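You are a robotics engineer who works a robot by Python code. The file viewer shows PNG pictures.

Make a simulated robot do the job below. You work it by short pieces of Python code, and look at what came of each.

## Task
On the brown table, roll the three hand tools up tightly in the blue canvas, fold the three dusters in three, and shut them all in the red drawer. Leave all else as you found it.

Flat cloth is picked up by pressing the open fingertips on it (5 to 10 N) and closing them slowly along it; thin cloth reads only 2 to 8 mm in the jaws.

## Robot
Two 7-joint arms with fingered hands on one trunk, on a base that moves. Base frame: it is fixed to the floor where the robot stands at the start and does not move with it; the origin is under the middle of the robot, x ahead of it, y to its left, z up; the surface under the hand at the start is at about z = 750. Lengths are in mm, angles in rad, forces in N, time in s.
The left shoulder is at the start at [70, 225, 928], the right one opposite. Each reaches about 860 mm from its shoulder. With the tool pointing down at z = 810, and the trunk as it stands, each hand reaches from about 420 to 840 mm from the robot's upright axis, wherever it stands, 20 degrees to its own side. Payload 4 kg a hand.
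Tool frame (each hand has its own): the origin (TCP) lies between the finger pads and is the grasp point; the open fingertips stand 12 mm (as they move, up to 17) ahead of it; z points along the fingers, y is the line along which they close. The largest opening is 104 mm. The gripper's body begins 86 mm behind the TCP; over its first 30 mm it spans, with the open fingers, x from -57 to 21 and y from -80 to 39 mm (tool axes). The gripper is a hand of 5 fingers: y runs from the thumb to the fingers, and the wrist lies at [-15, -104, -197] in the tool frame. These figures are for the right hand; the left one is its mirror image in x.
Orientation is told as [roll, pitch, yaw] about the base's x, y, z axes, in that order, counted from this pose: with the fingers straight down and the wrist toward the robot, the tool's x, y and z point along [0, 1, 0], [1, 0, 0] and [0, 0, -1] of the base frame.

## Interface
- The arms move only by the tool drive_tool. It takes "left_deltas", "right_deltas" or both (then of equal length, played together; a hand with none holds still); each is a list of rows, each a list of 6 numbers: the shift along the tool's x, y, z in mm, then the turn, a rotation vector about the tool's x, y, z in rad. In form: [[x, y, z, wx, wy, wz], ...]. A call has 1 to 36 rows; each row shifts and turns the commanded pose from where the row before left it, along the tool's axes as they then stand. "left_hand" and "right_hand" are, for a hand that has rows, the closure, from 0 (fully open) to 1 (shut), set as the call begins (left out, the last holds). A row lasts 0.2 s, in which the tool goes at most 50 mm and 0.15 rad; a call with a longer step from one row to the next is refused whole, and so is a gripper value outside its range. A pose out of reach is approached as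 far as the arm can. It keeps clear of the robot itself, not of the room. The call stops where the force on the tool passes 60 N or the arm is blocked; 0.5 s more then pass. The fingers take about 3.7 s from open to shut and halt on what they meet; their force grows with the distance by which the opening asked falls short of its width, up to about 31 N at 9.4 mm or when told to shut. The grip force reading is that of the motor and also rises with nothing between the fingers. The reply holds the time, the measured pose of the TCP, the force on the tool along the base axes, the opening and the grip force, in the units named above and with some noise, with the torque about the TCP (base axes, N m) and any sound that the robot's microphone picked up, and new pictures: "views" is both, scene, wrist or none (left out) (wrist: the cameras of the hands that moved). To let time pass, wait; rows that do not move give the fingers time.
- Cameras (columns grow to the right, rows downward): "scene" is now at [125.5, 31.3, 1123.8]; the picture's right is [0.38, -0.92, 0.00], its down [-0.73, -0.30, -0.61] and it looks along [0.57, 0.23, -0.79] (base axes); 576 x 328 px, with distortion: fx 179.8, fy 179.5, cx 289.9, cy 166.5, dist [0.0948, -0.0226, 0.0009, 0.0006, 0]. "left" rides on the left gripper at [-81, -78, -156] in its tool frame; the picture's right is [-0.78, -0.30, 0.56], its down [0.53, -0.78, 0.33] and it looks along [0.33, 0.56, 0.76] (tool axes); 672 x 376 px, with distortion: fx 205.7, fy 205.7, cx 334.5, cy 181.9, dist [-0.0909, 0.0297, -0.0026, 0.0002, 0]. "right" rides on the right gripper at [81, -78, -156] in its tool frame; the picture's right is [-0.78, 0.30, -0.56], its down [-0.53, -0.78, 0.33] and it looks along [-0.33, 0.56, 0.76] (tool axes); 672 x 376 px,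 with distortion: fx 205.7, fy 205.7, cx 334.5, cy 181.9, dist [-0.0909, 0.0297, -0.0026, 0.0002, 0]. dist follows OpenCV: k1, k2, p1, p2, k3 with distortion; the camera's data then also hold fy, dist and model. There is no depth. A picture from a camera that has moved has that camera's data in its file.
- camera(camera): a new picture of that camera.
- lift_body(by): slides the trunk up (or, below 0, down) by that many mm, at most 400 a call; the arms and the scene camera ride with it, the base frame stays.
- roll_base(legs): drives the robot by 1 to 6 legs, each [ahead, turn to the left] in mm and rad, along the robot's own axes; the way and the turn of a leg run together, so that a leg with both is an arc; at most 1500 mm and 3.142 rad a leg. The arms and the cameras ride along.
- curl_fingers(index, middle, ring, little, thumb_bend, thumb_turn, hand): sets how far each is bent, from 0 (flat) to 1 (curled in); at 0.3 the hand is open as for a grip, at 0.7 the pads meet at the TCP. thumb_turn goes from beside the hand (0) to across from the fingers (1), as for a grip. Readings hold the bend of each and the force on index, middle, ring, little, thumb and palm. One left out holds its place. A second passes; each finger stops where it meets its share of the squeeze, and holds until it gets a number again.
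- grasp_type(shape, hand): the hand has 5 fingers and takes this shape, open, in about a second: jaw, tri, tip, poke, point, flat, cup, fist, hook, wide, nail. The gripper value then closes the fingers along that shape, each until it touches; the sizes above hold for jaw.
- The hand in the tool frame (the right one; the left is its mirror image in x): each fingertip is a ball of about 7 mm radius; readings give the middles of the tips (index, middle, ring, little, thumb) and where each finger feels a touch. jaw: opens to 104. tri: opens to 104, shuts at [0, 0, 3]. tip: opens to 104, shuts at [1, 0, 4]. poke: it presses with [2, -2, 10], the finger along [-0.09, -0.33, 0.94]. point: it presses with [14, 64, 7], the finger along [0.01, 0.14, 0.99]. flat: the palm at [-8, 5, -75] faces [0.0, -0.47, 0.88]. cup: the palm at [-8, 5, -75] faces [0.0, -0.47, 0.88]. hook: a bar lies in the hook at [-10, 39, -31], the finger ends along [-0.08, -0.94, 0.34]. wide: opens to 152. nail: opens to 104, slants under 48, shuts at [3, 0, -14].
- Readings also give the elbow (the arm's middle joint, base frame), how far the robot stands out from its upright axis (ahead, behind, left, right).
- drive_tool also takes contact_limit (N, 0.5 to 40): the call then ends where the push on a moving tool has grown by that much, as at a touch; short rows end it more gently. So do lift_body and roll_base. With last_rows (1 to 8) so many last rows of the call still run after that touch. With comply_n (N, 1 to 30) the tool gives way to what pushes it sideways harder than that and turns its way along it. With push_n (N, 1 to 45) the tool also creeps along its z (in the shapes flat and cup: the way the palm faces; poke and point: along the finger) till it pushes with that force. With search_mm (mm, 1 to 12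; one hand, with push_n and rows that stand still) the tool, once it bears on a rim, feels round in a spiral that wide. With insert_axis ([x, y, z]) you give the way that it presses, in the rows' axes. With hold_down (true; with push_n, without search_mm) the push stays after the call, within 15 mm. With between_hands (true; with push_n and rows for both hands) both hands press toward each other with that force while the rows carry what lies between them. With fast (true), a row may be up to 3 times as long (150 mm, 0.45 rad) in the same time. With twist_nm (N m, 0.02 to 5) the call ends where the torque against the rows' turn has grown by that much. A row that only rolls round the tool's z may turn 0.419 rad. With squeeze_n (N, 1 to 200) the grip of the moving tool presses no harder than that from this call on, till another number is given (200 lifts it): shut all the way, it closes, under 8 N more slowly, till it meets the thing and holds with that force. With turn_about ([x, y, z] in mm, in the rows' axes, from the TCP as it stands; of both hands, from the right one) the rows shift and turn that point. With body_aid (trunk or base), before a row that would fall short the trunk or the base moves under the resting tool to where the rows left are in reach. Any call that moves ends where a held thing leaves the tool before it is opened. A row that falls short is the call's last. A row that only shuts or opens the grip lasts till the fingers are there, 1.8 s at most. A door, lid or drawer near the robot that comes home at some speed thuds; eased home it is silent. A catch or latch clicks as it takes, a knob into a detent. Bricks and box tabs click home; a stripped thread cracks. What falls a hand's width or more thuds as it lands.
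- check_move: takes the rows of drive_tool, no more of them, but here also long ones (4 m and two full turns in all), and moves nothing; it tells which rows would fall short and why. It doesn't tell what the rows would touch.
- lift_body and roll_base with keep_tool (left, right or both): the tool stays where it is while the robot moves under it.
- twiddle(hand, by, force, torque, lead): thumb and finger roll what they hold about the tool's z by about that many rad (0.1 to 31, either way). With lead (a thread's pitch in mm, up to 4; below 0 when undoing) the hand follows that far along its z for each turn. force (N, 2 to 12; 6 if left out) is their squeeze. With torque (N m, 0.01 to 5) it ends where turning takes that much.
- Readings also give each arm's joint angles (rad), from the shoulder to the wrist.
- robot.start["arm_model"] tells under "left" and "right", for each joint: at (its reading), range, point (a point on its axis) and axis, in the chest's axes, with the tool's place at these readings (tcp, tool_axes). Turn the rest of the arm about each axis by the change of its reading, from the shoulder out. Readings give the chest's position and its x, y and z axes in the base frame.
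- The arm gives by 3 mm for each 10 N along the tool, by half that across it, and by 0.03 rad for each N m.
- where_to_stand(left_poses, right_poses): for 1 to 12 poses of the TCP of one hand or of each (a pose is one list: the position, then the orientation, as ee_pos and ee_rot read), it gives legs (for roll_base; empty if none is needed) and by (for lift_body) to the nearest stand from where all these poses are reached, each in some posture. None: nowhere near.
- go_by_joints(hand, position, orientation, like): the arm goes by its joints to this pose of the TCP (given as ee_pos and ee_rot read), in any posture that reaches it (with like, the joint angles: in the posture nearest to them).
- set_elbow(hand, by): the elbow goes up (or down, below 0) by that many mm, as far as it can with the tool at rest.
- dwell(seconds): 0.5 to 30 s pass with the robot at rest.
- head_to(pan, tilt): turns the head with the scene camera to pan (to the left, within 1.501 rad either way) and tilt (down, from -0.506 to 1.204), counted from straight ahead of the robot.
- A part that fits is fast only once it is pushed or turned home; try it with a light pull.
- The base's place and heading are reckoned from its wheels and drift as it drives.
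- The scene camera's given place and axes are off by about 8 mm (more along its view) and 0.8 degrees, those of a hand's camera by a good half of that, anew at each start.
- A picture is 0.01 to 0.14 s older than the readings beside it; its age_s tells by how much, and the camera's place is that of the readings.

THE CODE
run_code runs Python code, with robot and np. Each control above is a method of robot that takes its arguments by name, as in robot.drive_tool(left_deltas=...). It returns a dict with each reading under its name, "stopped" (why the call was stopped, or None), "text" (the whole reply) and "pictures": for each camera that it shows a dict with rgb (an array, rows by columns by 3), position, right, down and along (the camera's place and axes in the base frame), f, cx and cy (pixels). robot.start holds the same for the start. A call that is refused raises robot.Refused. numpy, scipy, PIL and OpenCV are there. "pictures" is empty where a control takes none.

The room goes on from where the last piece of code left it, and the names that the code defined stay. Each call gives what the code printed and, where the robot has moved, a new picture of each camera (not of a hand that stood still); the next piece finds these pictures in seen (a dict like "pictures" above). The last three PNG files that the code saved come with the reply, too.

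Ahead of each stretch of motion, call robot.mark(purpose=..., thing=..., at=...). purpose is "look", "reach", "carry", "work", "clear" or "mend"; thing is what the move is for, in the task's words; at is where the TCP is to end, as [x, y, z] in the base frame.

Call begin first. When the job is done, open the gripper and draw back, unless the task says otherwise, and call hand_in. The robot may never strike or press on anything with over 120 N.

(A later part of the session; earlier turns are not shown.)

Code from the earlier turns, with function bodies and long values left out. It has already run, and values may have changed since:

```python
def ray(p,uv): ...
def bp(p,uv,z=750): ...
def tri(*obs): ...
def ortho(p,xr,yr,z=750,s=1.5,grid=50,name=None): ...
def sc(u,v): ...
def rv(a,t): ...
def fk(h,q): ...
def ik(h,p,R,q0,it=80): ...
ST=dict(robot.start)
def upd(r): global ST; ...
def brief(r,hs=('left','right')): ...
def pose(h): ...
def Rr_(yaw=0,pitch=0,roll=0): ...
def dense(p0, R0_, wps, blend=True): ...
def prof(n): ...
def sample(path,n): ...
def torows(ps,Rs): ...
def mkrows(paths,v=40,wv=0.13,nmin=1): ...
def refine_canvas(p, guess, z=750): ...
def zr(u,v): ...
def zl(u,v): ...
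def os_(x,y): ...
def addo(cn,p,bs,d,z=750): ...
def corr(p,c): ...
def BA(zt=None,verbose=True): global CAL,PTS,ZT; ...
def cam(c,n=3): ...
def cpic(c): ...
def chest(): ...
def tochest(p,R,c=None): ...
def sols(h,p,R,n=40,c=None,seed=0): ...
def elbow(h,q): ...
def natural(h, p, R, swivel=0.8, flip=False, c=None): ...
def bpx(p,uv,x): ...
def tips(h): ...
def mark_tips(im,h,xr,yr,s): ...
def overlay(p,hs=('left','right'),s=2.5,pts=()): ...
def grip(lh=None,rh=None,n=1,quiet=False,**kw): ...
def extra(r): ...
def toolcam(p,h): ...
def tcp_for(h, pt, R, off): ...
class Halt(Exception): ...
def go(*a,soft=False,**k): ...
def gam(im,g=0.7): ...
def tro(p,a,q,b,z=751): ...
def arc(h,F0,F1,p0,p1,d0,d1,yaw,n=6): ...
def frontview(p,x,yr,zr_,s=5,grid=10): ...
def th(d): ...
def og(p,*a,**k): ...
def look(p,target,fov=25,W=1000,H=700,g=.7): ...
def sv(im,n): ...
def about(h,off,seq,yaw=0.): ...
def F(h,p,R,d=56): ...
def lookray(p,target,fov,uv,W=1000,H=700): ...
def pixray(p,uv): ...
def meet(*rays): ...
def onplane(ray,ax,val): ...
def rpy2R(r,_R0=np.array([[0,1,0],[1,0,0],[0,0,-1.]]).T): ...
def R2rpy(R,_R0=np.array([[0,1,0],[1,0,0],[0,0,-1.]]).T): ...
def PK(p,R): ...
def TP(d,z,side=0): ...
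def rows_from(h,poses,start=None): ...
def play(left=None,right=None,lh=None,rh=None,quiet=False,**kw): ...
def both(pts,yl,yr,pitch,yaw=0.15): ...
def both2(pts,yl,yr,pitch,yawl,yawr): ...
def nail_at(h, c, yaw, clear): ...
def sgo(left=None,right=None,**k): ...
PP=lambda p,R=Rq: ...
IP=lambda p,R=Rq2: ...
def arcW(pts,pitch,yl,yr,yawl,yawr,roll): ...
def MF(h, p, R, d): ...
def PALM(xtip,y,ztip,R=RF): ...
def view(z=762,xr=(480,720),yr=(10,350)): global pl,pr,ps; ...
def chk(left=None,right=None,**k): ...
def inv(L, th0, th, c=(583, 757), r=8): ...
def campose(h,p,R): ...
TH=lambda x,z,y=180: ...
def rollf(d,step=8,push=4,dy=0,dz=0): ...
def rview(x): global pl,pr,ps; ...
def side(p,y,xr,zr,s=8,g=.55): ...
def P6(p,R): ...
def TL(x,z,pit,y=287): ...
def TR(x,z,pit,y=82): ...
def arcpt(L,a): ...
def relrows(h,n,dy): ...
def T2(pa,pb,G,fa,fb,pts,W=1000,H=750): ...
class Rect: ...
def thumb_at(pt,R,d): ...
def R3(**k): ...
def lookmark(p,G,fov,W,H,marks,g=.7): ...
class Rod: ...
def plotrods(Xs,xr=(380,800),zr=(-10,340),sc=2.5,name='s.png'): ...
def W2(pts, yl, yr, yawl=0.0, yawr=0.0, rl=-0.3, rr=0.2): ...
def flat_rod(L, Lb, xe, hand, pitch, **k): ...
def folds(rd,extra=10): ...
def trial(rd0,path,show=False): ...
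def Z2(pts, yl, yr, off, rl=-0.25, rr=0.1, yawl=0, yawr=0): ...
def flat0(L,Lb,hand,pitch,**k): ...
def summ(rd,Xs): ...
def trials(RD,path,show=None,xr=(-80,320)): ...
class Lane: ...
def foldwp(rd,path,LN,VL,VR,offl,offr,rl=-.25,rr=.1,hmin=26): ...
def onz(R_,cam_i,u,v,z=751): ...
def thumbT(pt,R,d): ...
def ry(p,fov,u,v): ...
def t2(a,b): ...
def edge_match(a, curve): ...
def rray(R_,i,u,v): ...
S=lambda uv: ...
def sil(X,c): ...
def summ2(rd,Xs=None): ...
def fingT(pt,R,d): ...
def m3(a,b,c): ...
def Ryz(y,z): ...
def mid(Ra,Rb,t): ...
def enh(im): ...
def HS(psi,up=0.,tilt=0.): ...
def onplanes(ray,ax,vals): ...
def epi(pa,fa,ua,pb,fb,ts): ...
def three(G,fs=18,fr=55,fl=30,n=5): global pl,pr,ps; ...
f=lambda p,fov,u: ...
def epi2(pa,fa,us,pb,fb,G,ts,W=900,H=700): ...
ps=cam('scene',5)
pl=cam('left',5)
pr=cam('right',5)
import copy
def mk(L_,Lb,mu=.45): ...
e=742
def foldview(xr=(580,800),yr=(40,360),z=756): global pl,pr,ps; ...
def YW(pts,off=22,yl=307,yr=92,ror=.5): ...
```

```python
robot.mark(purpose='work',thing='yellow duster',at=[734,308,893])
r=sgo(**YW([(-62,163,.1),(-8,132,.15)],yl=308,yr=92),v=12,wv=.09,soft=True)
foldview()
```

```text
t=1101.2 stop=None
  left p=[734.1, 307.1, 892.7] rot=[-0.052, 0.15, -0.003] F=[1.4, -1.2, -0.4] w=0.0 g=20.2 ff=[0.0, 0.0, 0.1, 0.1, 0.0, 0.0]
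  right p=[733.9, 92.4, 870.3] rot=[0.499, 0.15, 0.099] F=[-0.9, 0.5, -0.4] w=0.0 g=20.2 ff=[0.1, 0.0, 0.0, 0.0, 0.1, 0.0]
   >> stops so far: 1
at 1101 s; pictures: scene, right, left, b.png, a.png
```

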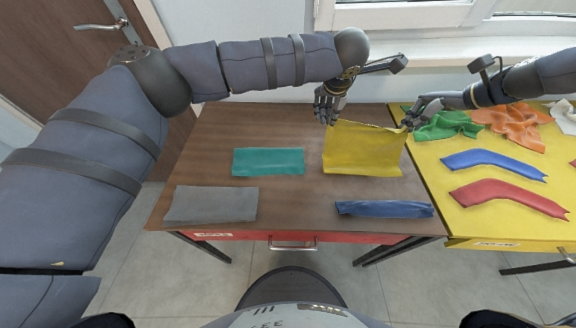

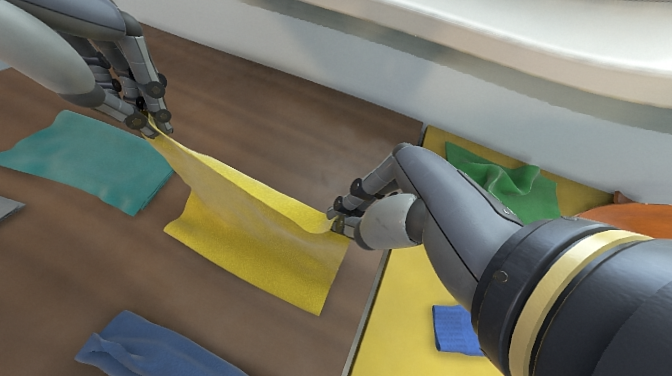

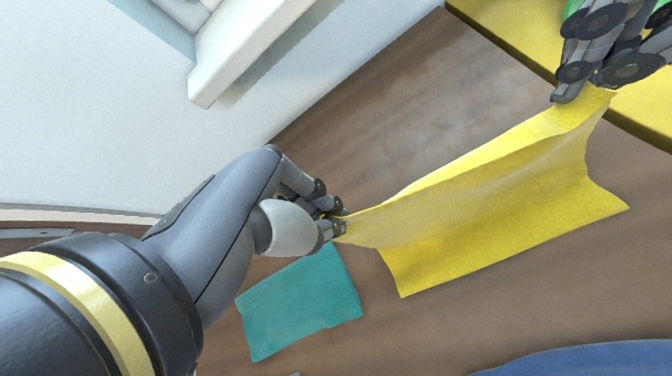

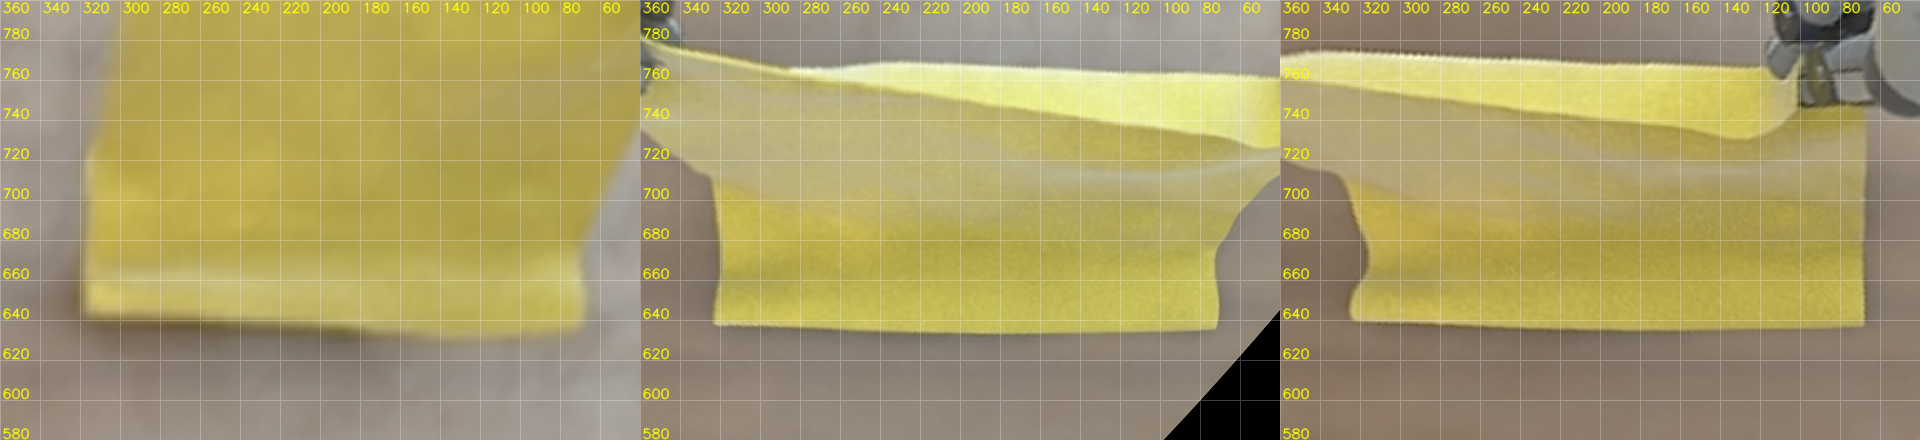

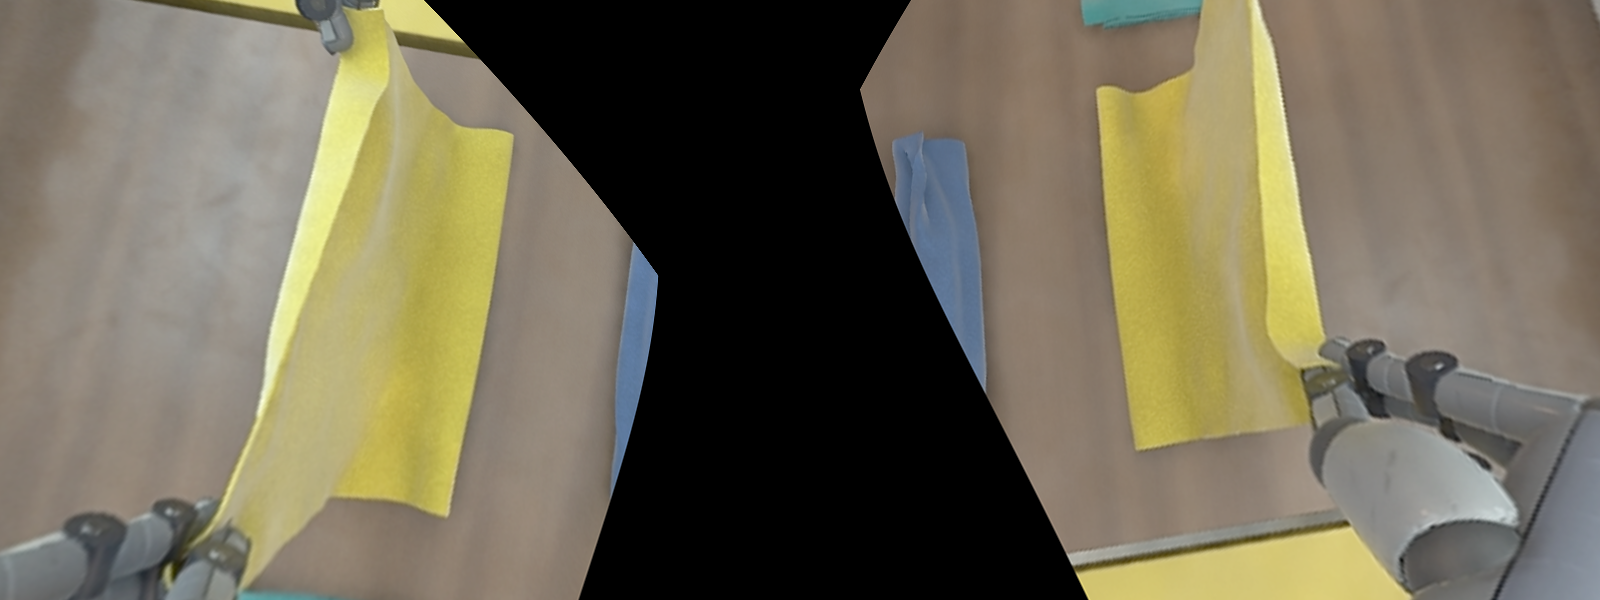

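```python
base={}
for L_,Lb in((314,16),(318,16),(318,18)):
    rd=Rod(L_,Lb,915,L_+38,th0=-np.pi/2+.3,ds=4.)
    rd.run([(915,L_+16,-.3),(878,L_-9,-.4),(790,L_-62,-.5),(700,L_-132,-.55),(640,L_-200,-.55),(610,L_-240,-.5),(590,140,-.4),(581-(L_-311),210,-.3),(612,200,.05),(680,174,.1),(734,143,.15)],4.)
    base[L_,Lb]=rd;print(L_,Lb,summ2(rd))
for k,rd0 in base.items():
  for name,p in{'a':[(4,128,.15),(9,116,.1),(4,104,0),(-34,74,-.2),(-64,46,-.35),(-82,25,-.45)],
              'b':[(8,126,.15),(14,114,.1),(8,102,0),(-30,73,-.2),(-60,46,-.35),(-78,25,-.45)]}.items():
    rd=copy.deepcopy(rd0);Xs=rd.run([(e+a,b,c_) for a,b,c_ in p],4.);print(k,name,summ2(rd))
plotrods(Xs,xr=(600,800),zr=(-10,160),sc=4)
```

```text
314 16 ('edge 744', [(101, 646)])
318 16 ('edge 745', [(107, 643)])
318 18 ('edge 745', [(103, 647)])
(314, 16) a ('edge 743', [(101, 645), (213, 746)])
(314, 16) b ('edge 744', [(101, 645), (213, 748)])
(318, 16) a ('edge 745', [(107, 642), (219, 744)])
(318, 16) b ('edge 745', [(107, 642), (219, 746)])
(318, 18) a ('edge 745', [(103, 646), (215, 747)])
(318, 18) b ('edge 745', [(103, 646), (219, 749)])
at 1101 s; pictures: s.png
```

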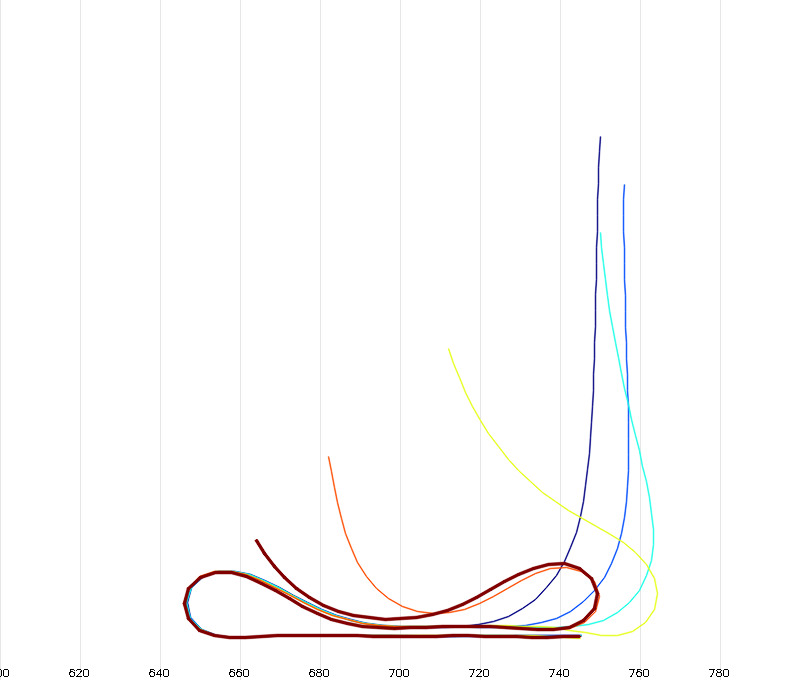

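```python
rd=copy.deepcopy(base[316,16]) if (316,16) in base else copy.deepcopy(base[318,16])
path=[(e+a,b,c_) for a,b,c_ in[(3,128,.15),(7,116,.1),(2,104,0),(-35,75,-.2),(-64,48,-.35),(-83,27,-.45)]]
Xs=rd.run(path,4.);L=[];Rw=[]
RRa=Rr_(.1,.15,.5);RRb=Rr_(.55,-.42,.1)
for X,w,t in zip(Xs,path,[0,.05,.15,.45,.8,1]):
    sarr=np.arange(len(X))*rd.ds;u=np.interp(21,sarr,X[:,0]);h=np.interp(21,sarr,X[:,1])
    if h<25: u-=.4*(25-h);h=25
    L.append(((w[0],307,750+w[1]),Rr_(0,w[2],-.05)));Rw.append(((u,92,750+h),mid(RRa,RRb,t)));print(w,round(u),round(h))
r=sgo(left=L[:5],right=Rw[:5],v=10,wv=.08,soft=True)
print(ST['left_elbow'])
foldview()
```

```text
(745, 128, 0.15) 744 107
(749, 116, 0.1) 749 95
(744, 104, 0) 746 83
(707, 75, -0.2) 714 55
(678, 48, -0.35) 681 27
(659, 27, -0.45) 665 25
t=1106.7 stop=None
  left p=[677.6, 307.5, 798.2] rot=[-0.052, -0.347, -0.002] F=[0.6, -3.4, -0.9] w=0.0 g=19.9 ff=[0.0, 0.0, 0.0, 0.0, 0.1, 0.0]
  right p=[680.1, 91.9, 777.9] rot=[0.211, -0.316, 0.438] F=[0.4, 4.0, 0.5] w=0.0 g=20.1 ff=[0.0, 0.1, 0.1, 0.1, 0.1, 0.0]
   >> stops so far: 1
[566.0, 624.0, 1041.0]
at 1107 s; pictures: scene, right, left, b.png, a.png
```

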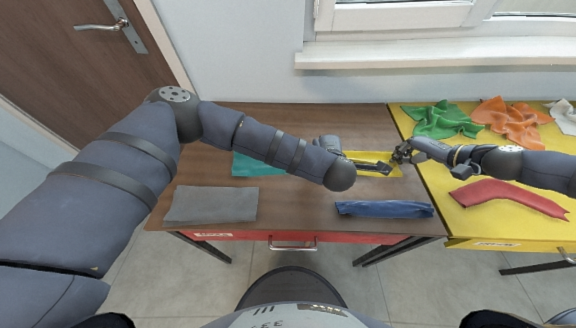

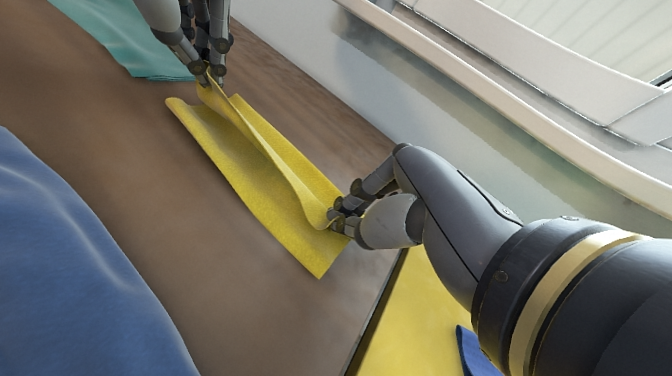

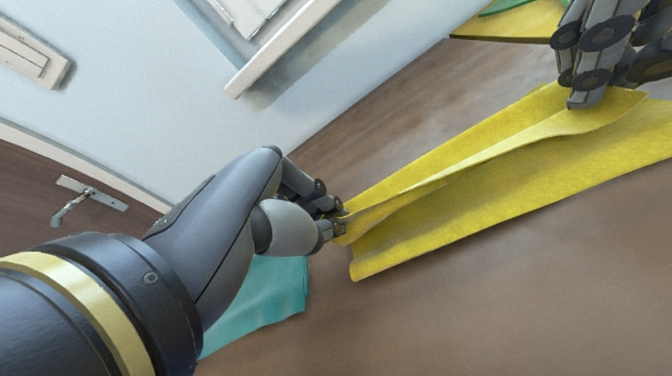

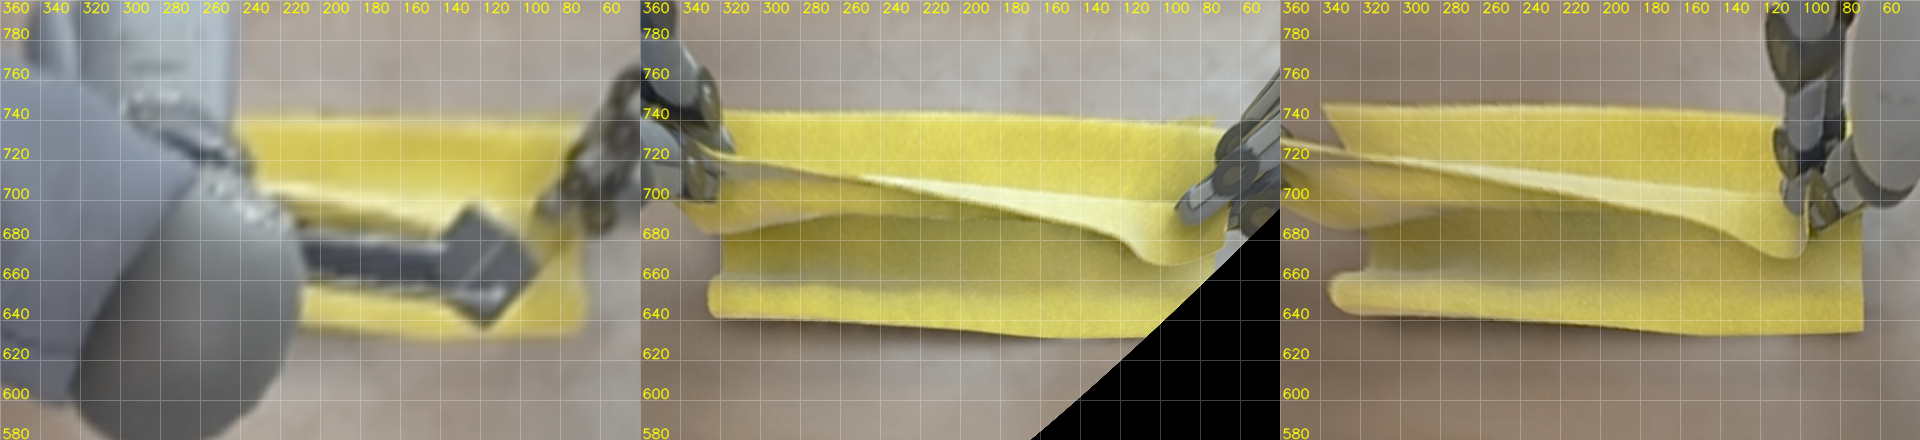

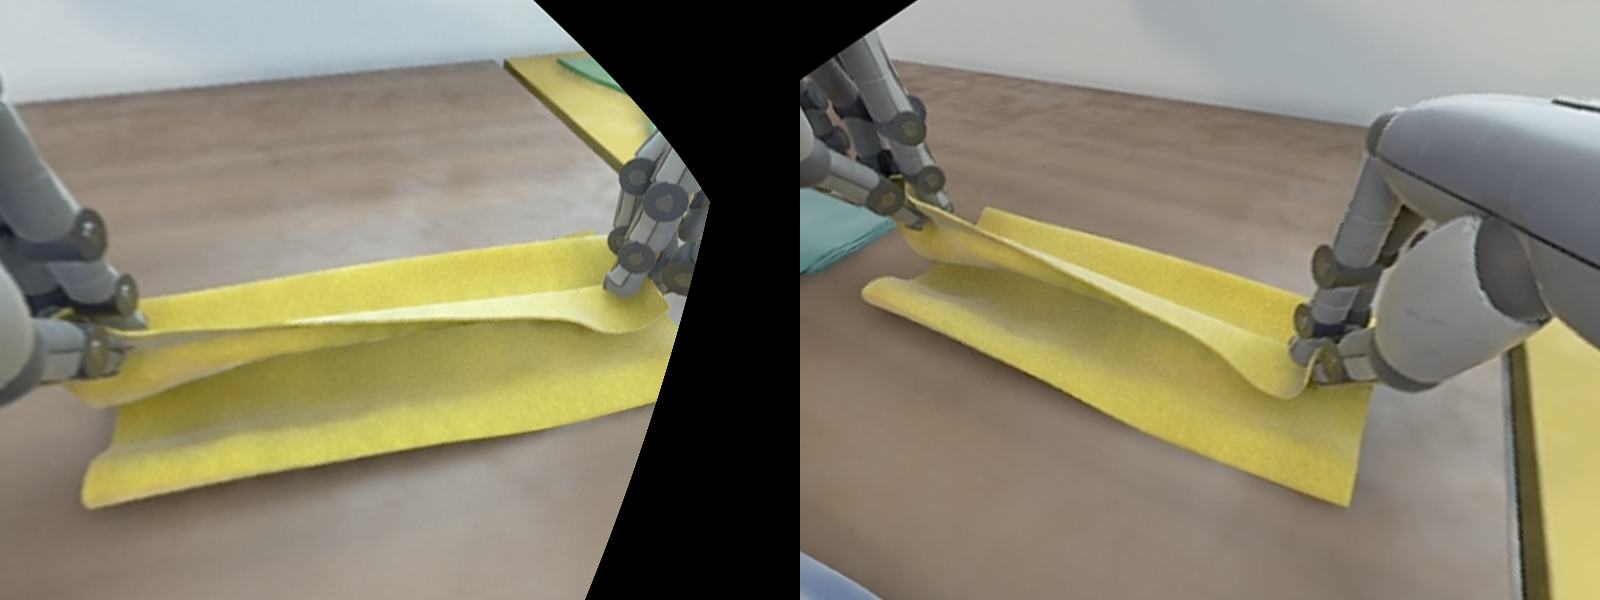

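```python
r=sgo(left=[((653,306,776),Rr_(0,-.45,-.05))],right=[((665,93,773),RRb)],v=8,wv=.08,soft=True)
print(ST['left_elbow'],tips('left').round(),tips('right').round())
foldview()
```

```text
t=1108.3 stop=None
  left p=[653.1, 306.5, 776.6] rot=[-0.051, -0.449, 0.002] F=[2.1, -1.7, -0.7] w=0.0 g=19.9 ff=[0.0, 0.1, 0.0, 0.0, 0.0, 0.0]
  right p=[666.2, 92.9, 773.3] rot=[0.105, -0.424, 0.545] F=[-1.6, 1.2, 1.2] w=0.0 g=20.2 ff=[0.0, 0.0, 0.0, 0.0, 0.0, 0.0]
   >> stops so far: 1
[556.0, 621.0, 983.0] [[658. 299. 775.]
 [657. 318. 774.]
 [655. 334. 774.]
 [651. 350. 786.]
 [651. 306. 773.]] [[664. 101. 771.]
 [674.  88. 769.]
 [682.  70. 771.]
 [688.  54. 781.]
 [664.  90. 769.]]
at 1108 s; pictures: scene, right, left, b.png, a.png
```

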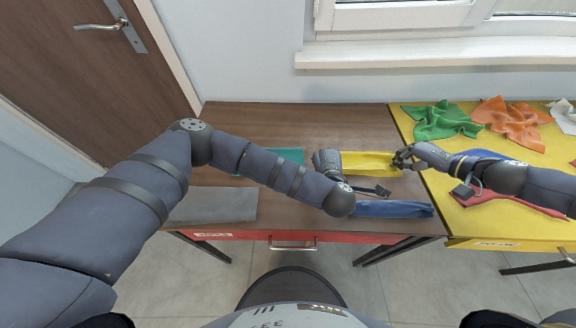

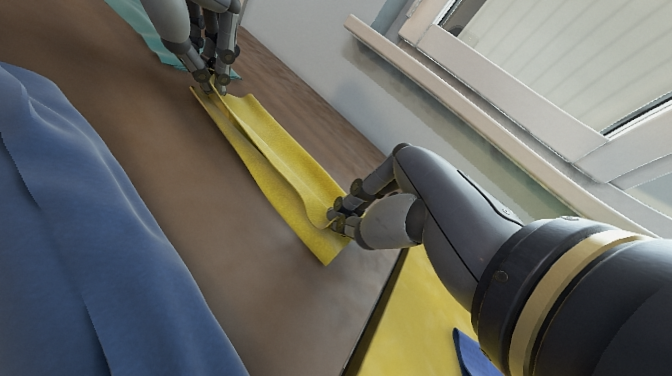

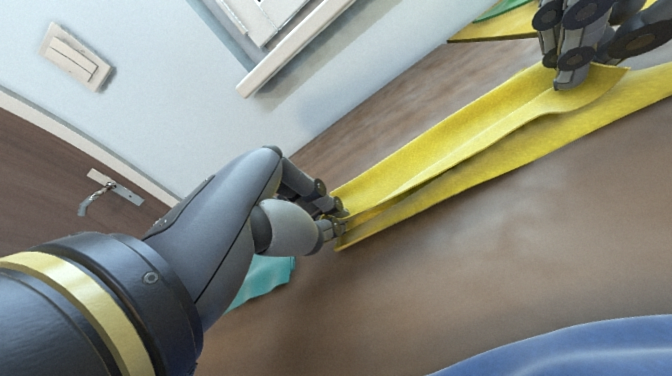

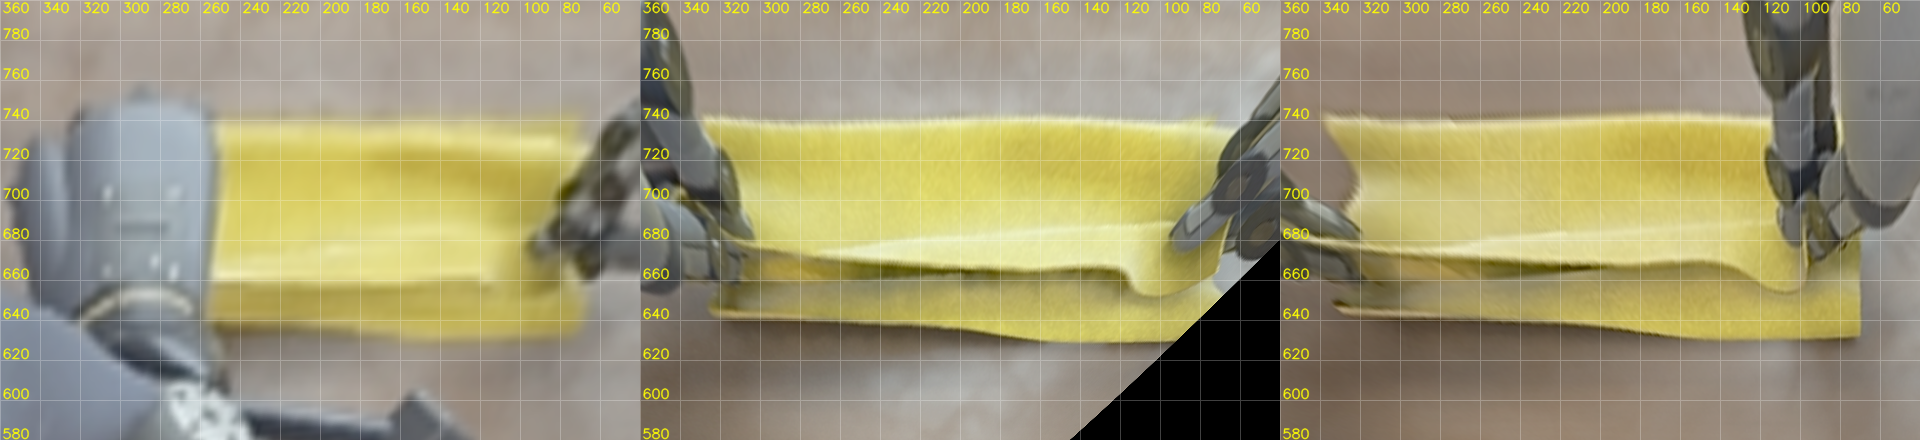

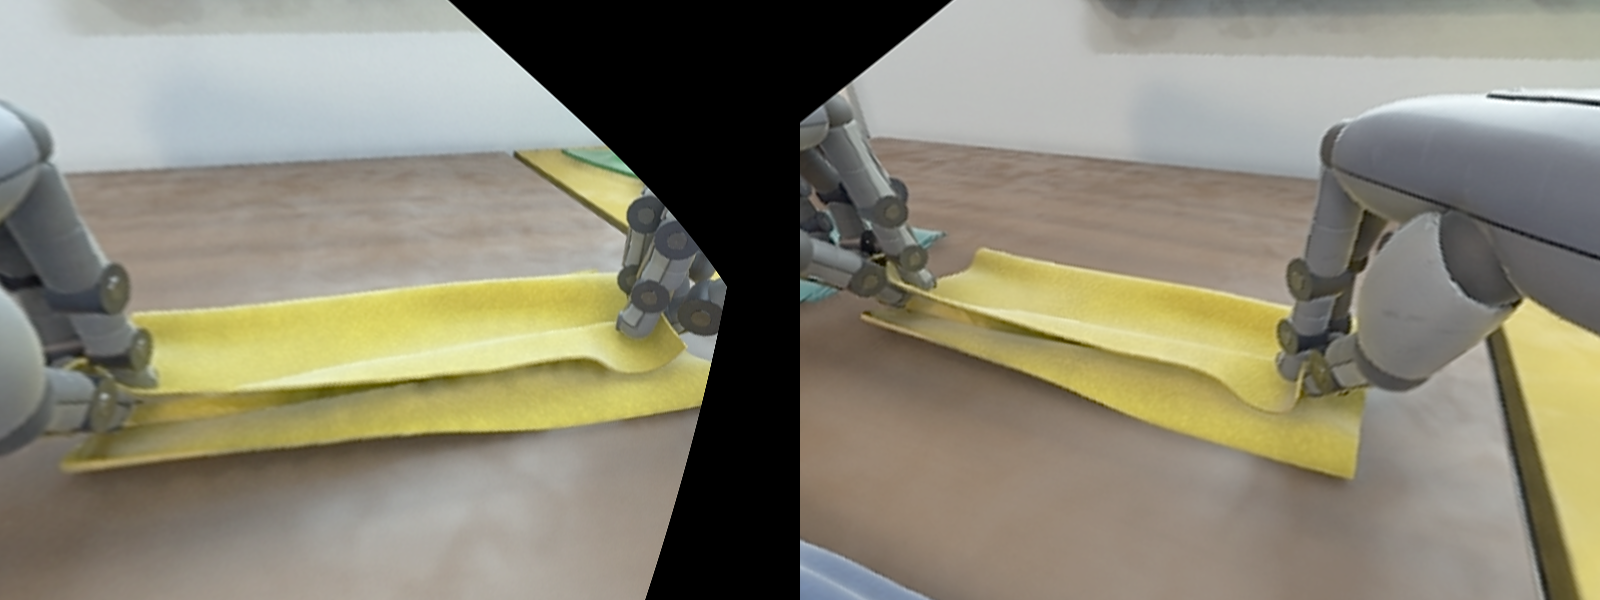

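```python
robot.mark(purpose='clear',thing='yellow duster',at=[640,306,780])
def openfix(h,R1,ds=(15,17,22,27,32,37,41,41),dz=0):
    p,R0=pose(h);f=p+R0@np.array([0,7.5,4]);n=len(ds)
    return [(fingT(f+[0,0,dz*(i+1)/n],mid(R0,R1,min(1,(i+1)/(n-2))),dq),mid(R0,R1,min(1,(i+1)/(n-2)))) for i,dq in enumerate(ds)]
RLo=Rr_(0,-.12,-.05);RRo=Rr_(.5,-.12,.08)
r=play(left=openfix('left',RLo,dz=-3),right=openfix('right',RRo,dz=-2),lh=.75,rh=.75)
print(tips('left').round(),tips('right').round())
foldview()
```

```text
t=1110.2 stop=None
  left p=[641.0, 306.5, 774.4] rot=[-0.049, -0.12, 0.003] F=[0.7, -0.1, 1.6] w=25.4 g=0.1 ff=[0.1, 0.0, 0.0, 0.0, 0.0, 0.0]
  right p=[654.9, 87.0, 771.9] rot=[0.071, -0.124, 0.506] F=[-1.0, -0.5, -0.4] w=26.7 g=0.1 ff=[0.1, 0.1, 0.0, 0.0, 0.0, 0.0]
   >> stops so far: 1
[[661. 301. 773.]
 [661. 317. 772.]
 [661. 333. 776.]
 [663. 349. 787.]
 [620. 307. 768.]] [[669. 102. 771.]
 [678.  88. 770.]
 [685.  72. 773.]
 [694.  60. 784.]
 [637.  77. 766.]]
at 1110 s; pictures: scene, right, left, b.png, a.png
```

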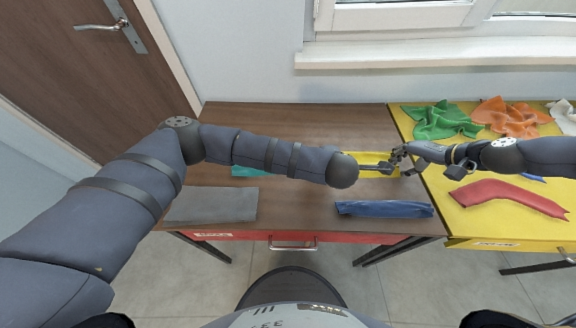

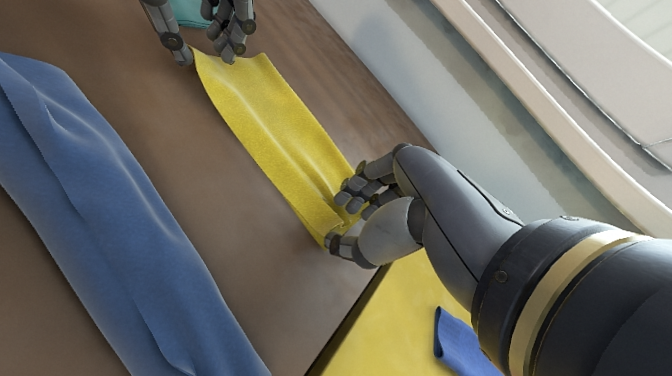

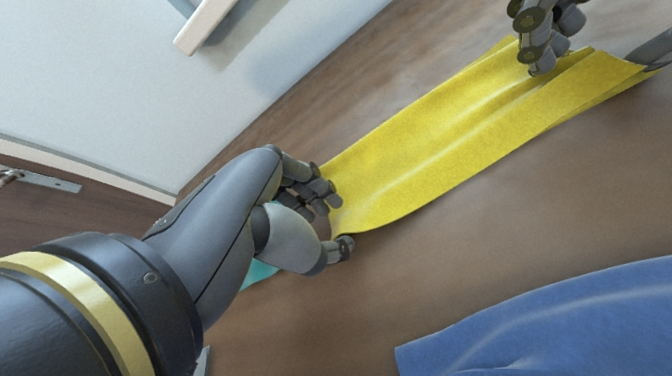

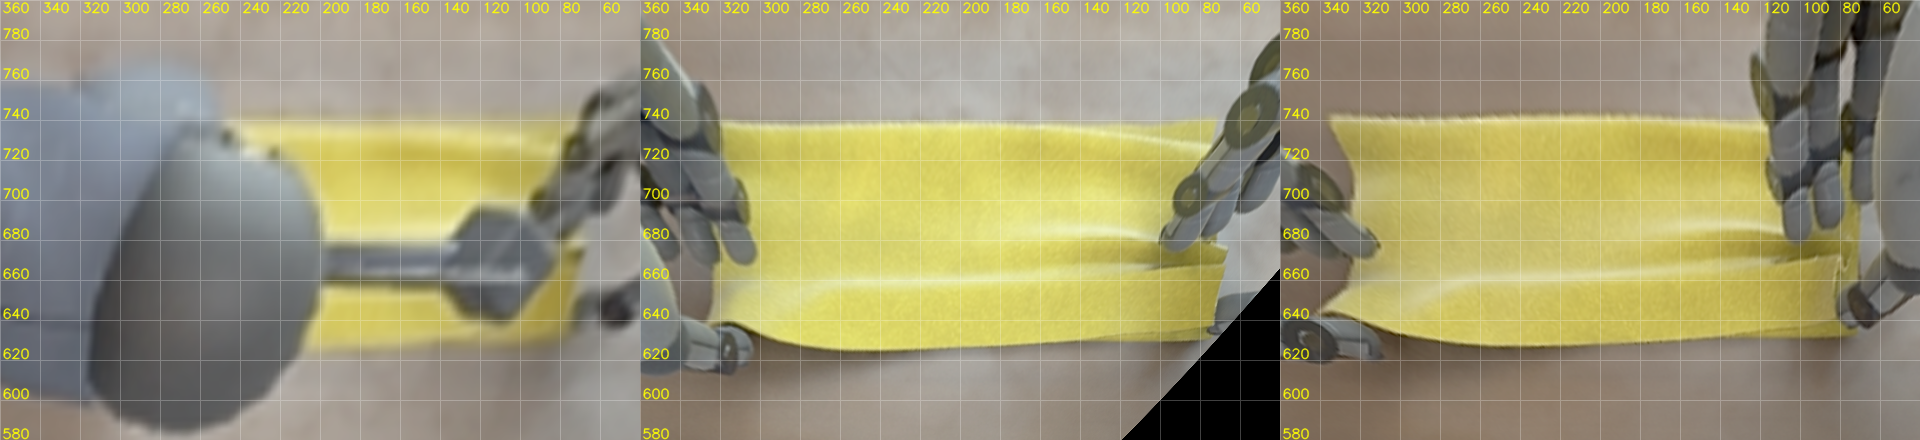

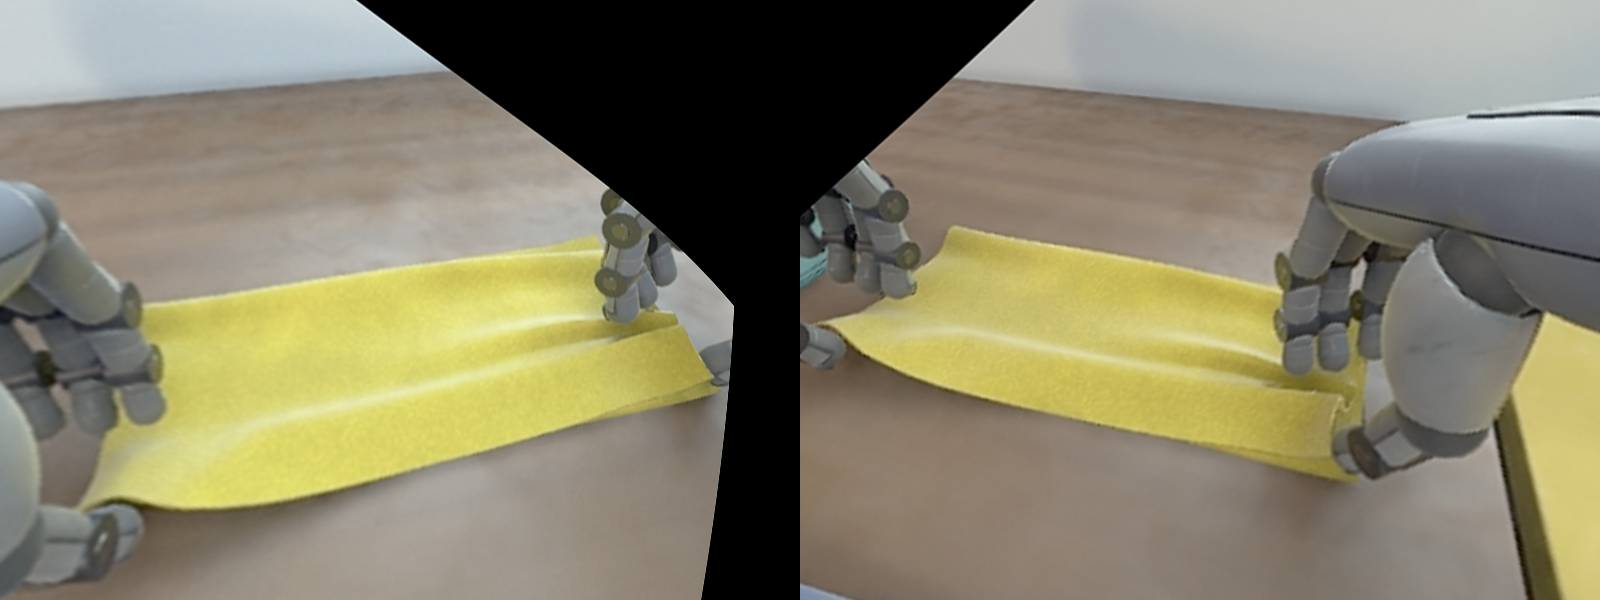

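```python
pL,RL0=pose('left');pR,RR0=pose('right')
robot.mark(purpose='clear',thing='yellow duster',at=[640,600,900])
r=sgo(left=[(pL+[-8,0,4],RL0),(pL+[-12,15,70],RL0),((640,600,900),Rr_(0,-.2,-.2))],right=[(pR+[-6,-3,4],RR0),(pR+[-10,0,70],RR0),((640,230,900),Rr_(0,-.3,.2))],v=32,soft=True)
ps=cam('scene',8)
sv(og(ps,(420,820),(0,830),756,2,20),'a.png')
def P6_(p,R): return [float(a) for a in p]+[float(a) for a in R2rpy(R)]
print(robot.where_to_stand(right_poses=[P6_((427,400,670),Rr_(0,-.7,0)),P6_((270,400,670),Rr_(0,-.3,0)),P6_((110,400,670),Rr_(0,.2,0))])['text'])
print(robot.where_to_stand(right_poses=[P6_((427,400,670),Rr_(0,-.7,0)),P6_((110,400,670),Rr_(0,-.7,0))])['text'])
print(robot.where_to_stand(right_poses=[P6_((465,540,762),Rr_(0,-.6,0)),P6_((230,450,640),Rr_(0,.0,0)),P6_((230,170,640),Rr_(0,.0,0)),P6_((640,90,762),Rr_(0,-.6,0))],left_poses=[P6_((465,755,762),Rr_(0,-.6,0)),P6_((230,670,640),Rr_(0,.0,0)),P6_((230,380,640),Rr_(0,.0,0)),P6_((640,300,762),Rr_(0,-.6,0))])['text'])
```

```text
t=1114.3 stop=None
  left p=[639.4, 600.8, 900.1] rot=[-0.197, -0.206, -0.002] F=[0.4, -0.7, 0.5] w=25.4 g=0.1 ff=[0.0, 0.1, 0.0, 0.1, 0.0, 0.0]
  right p=[640.3, 230.2, 900.4] rot=[0.202, -0.295, 0.002] F=[0.4, -1.1, -1.8] w=26.7 g=0.1 ff=[0.0, 0.0, 0.0, 0.1, 0.0, 0.0]
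   >> stops so far: 1
legs: [[0.0, -1.571], [-150.0, 0.0], [0.0, 1.571]]
by: 0.0
legs: [[0.0, -1.571], [-150.0, 0.0], [0.0, 1.571]]
by: 0.0
legs: [[-75.0, 0.0]]
by: 100.0
at 1114 s; pictures: scene, right, left, a.png
```

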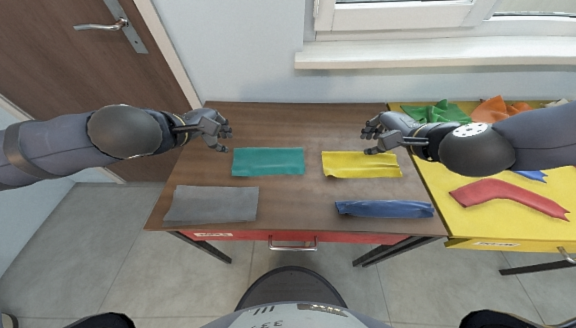

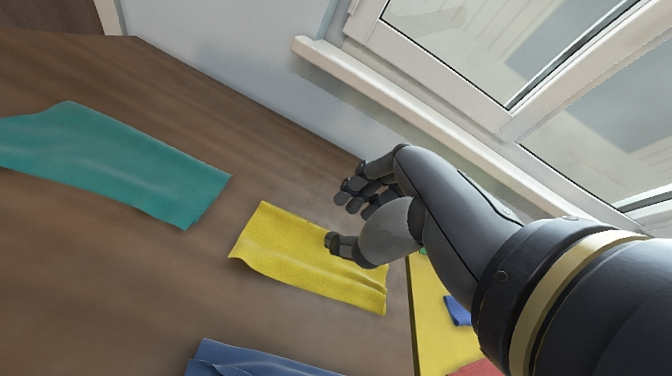

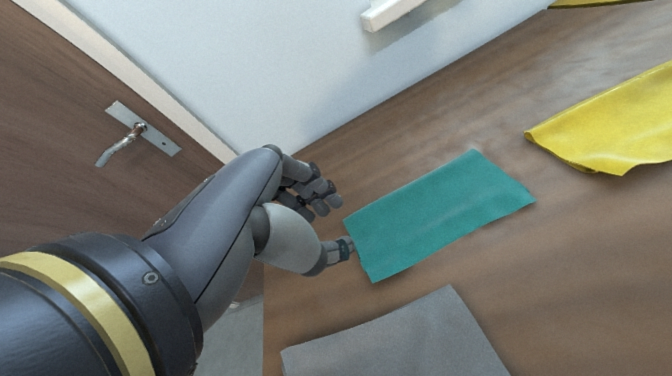

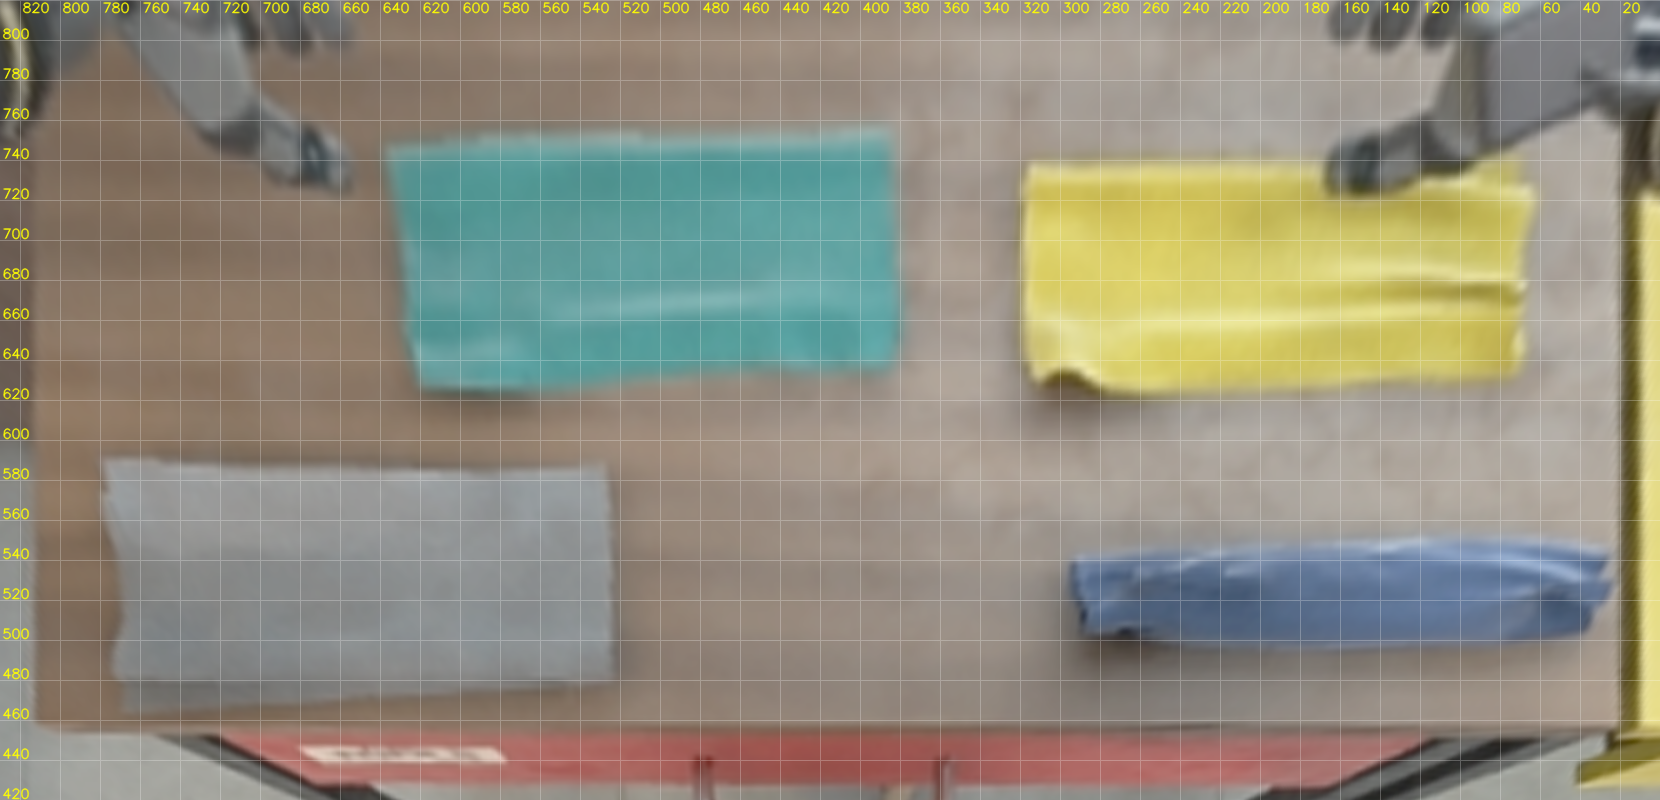

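```python
robot.mark(purpose='reach',thing='red drawer',at=[390,224,900])
r=upd(robot.roll_base(legs=[[-250,0]]));brief(r);print(r['robot x, y, heading'],r['chest position'])
ps=cam('scene',8);pl=cam('left',5);pr=cam('right',5)
sv(og(ps,(380,820),(-20,850),750,2,20),'a.png')
G=np.array([440,420,680.])
sv(np.hstack([look(pl,G,60,800,600),look(pr,G,60,800,600)]),'b.png')
sv(look(ps,G,30,1000,600),'c.png')
```

```text
t=1116.4 stop=None
  left p=[390.5, 594.2, 900.9] rot=[-0.197, -0.208, 0.002] F=[0.1, 1.4, 0.5] w=25.4 g=0.0 ff=[0.0, 0.0, 0.0, 0.1, 0.0, 0.1]
  right p=[391.8, 224.0, 900.7] rot=[0.202, -0.297, 0.004] F=[-2.0, -2.0, 1.6] w=26.7 g=0.0 ff=[0.0, 0.0, 0.1, 0.1, 0.1, 0.0]
[-74.4, 406.9, 0.032] [-76.2, 408.4, 1070.5]
at 1116 s; pictures: scene, right, left, a.png, b.png, c.png
```

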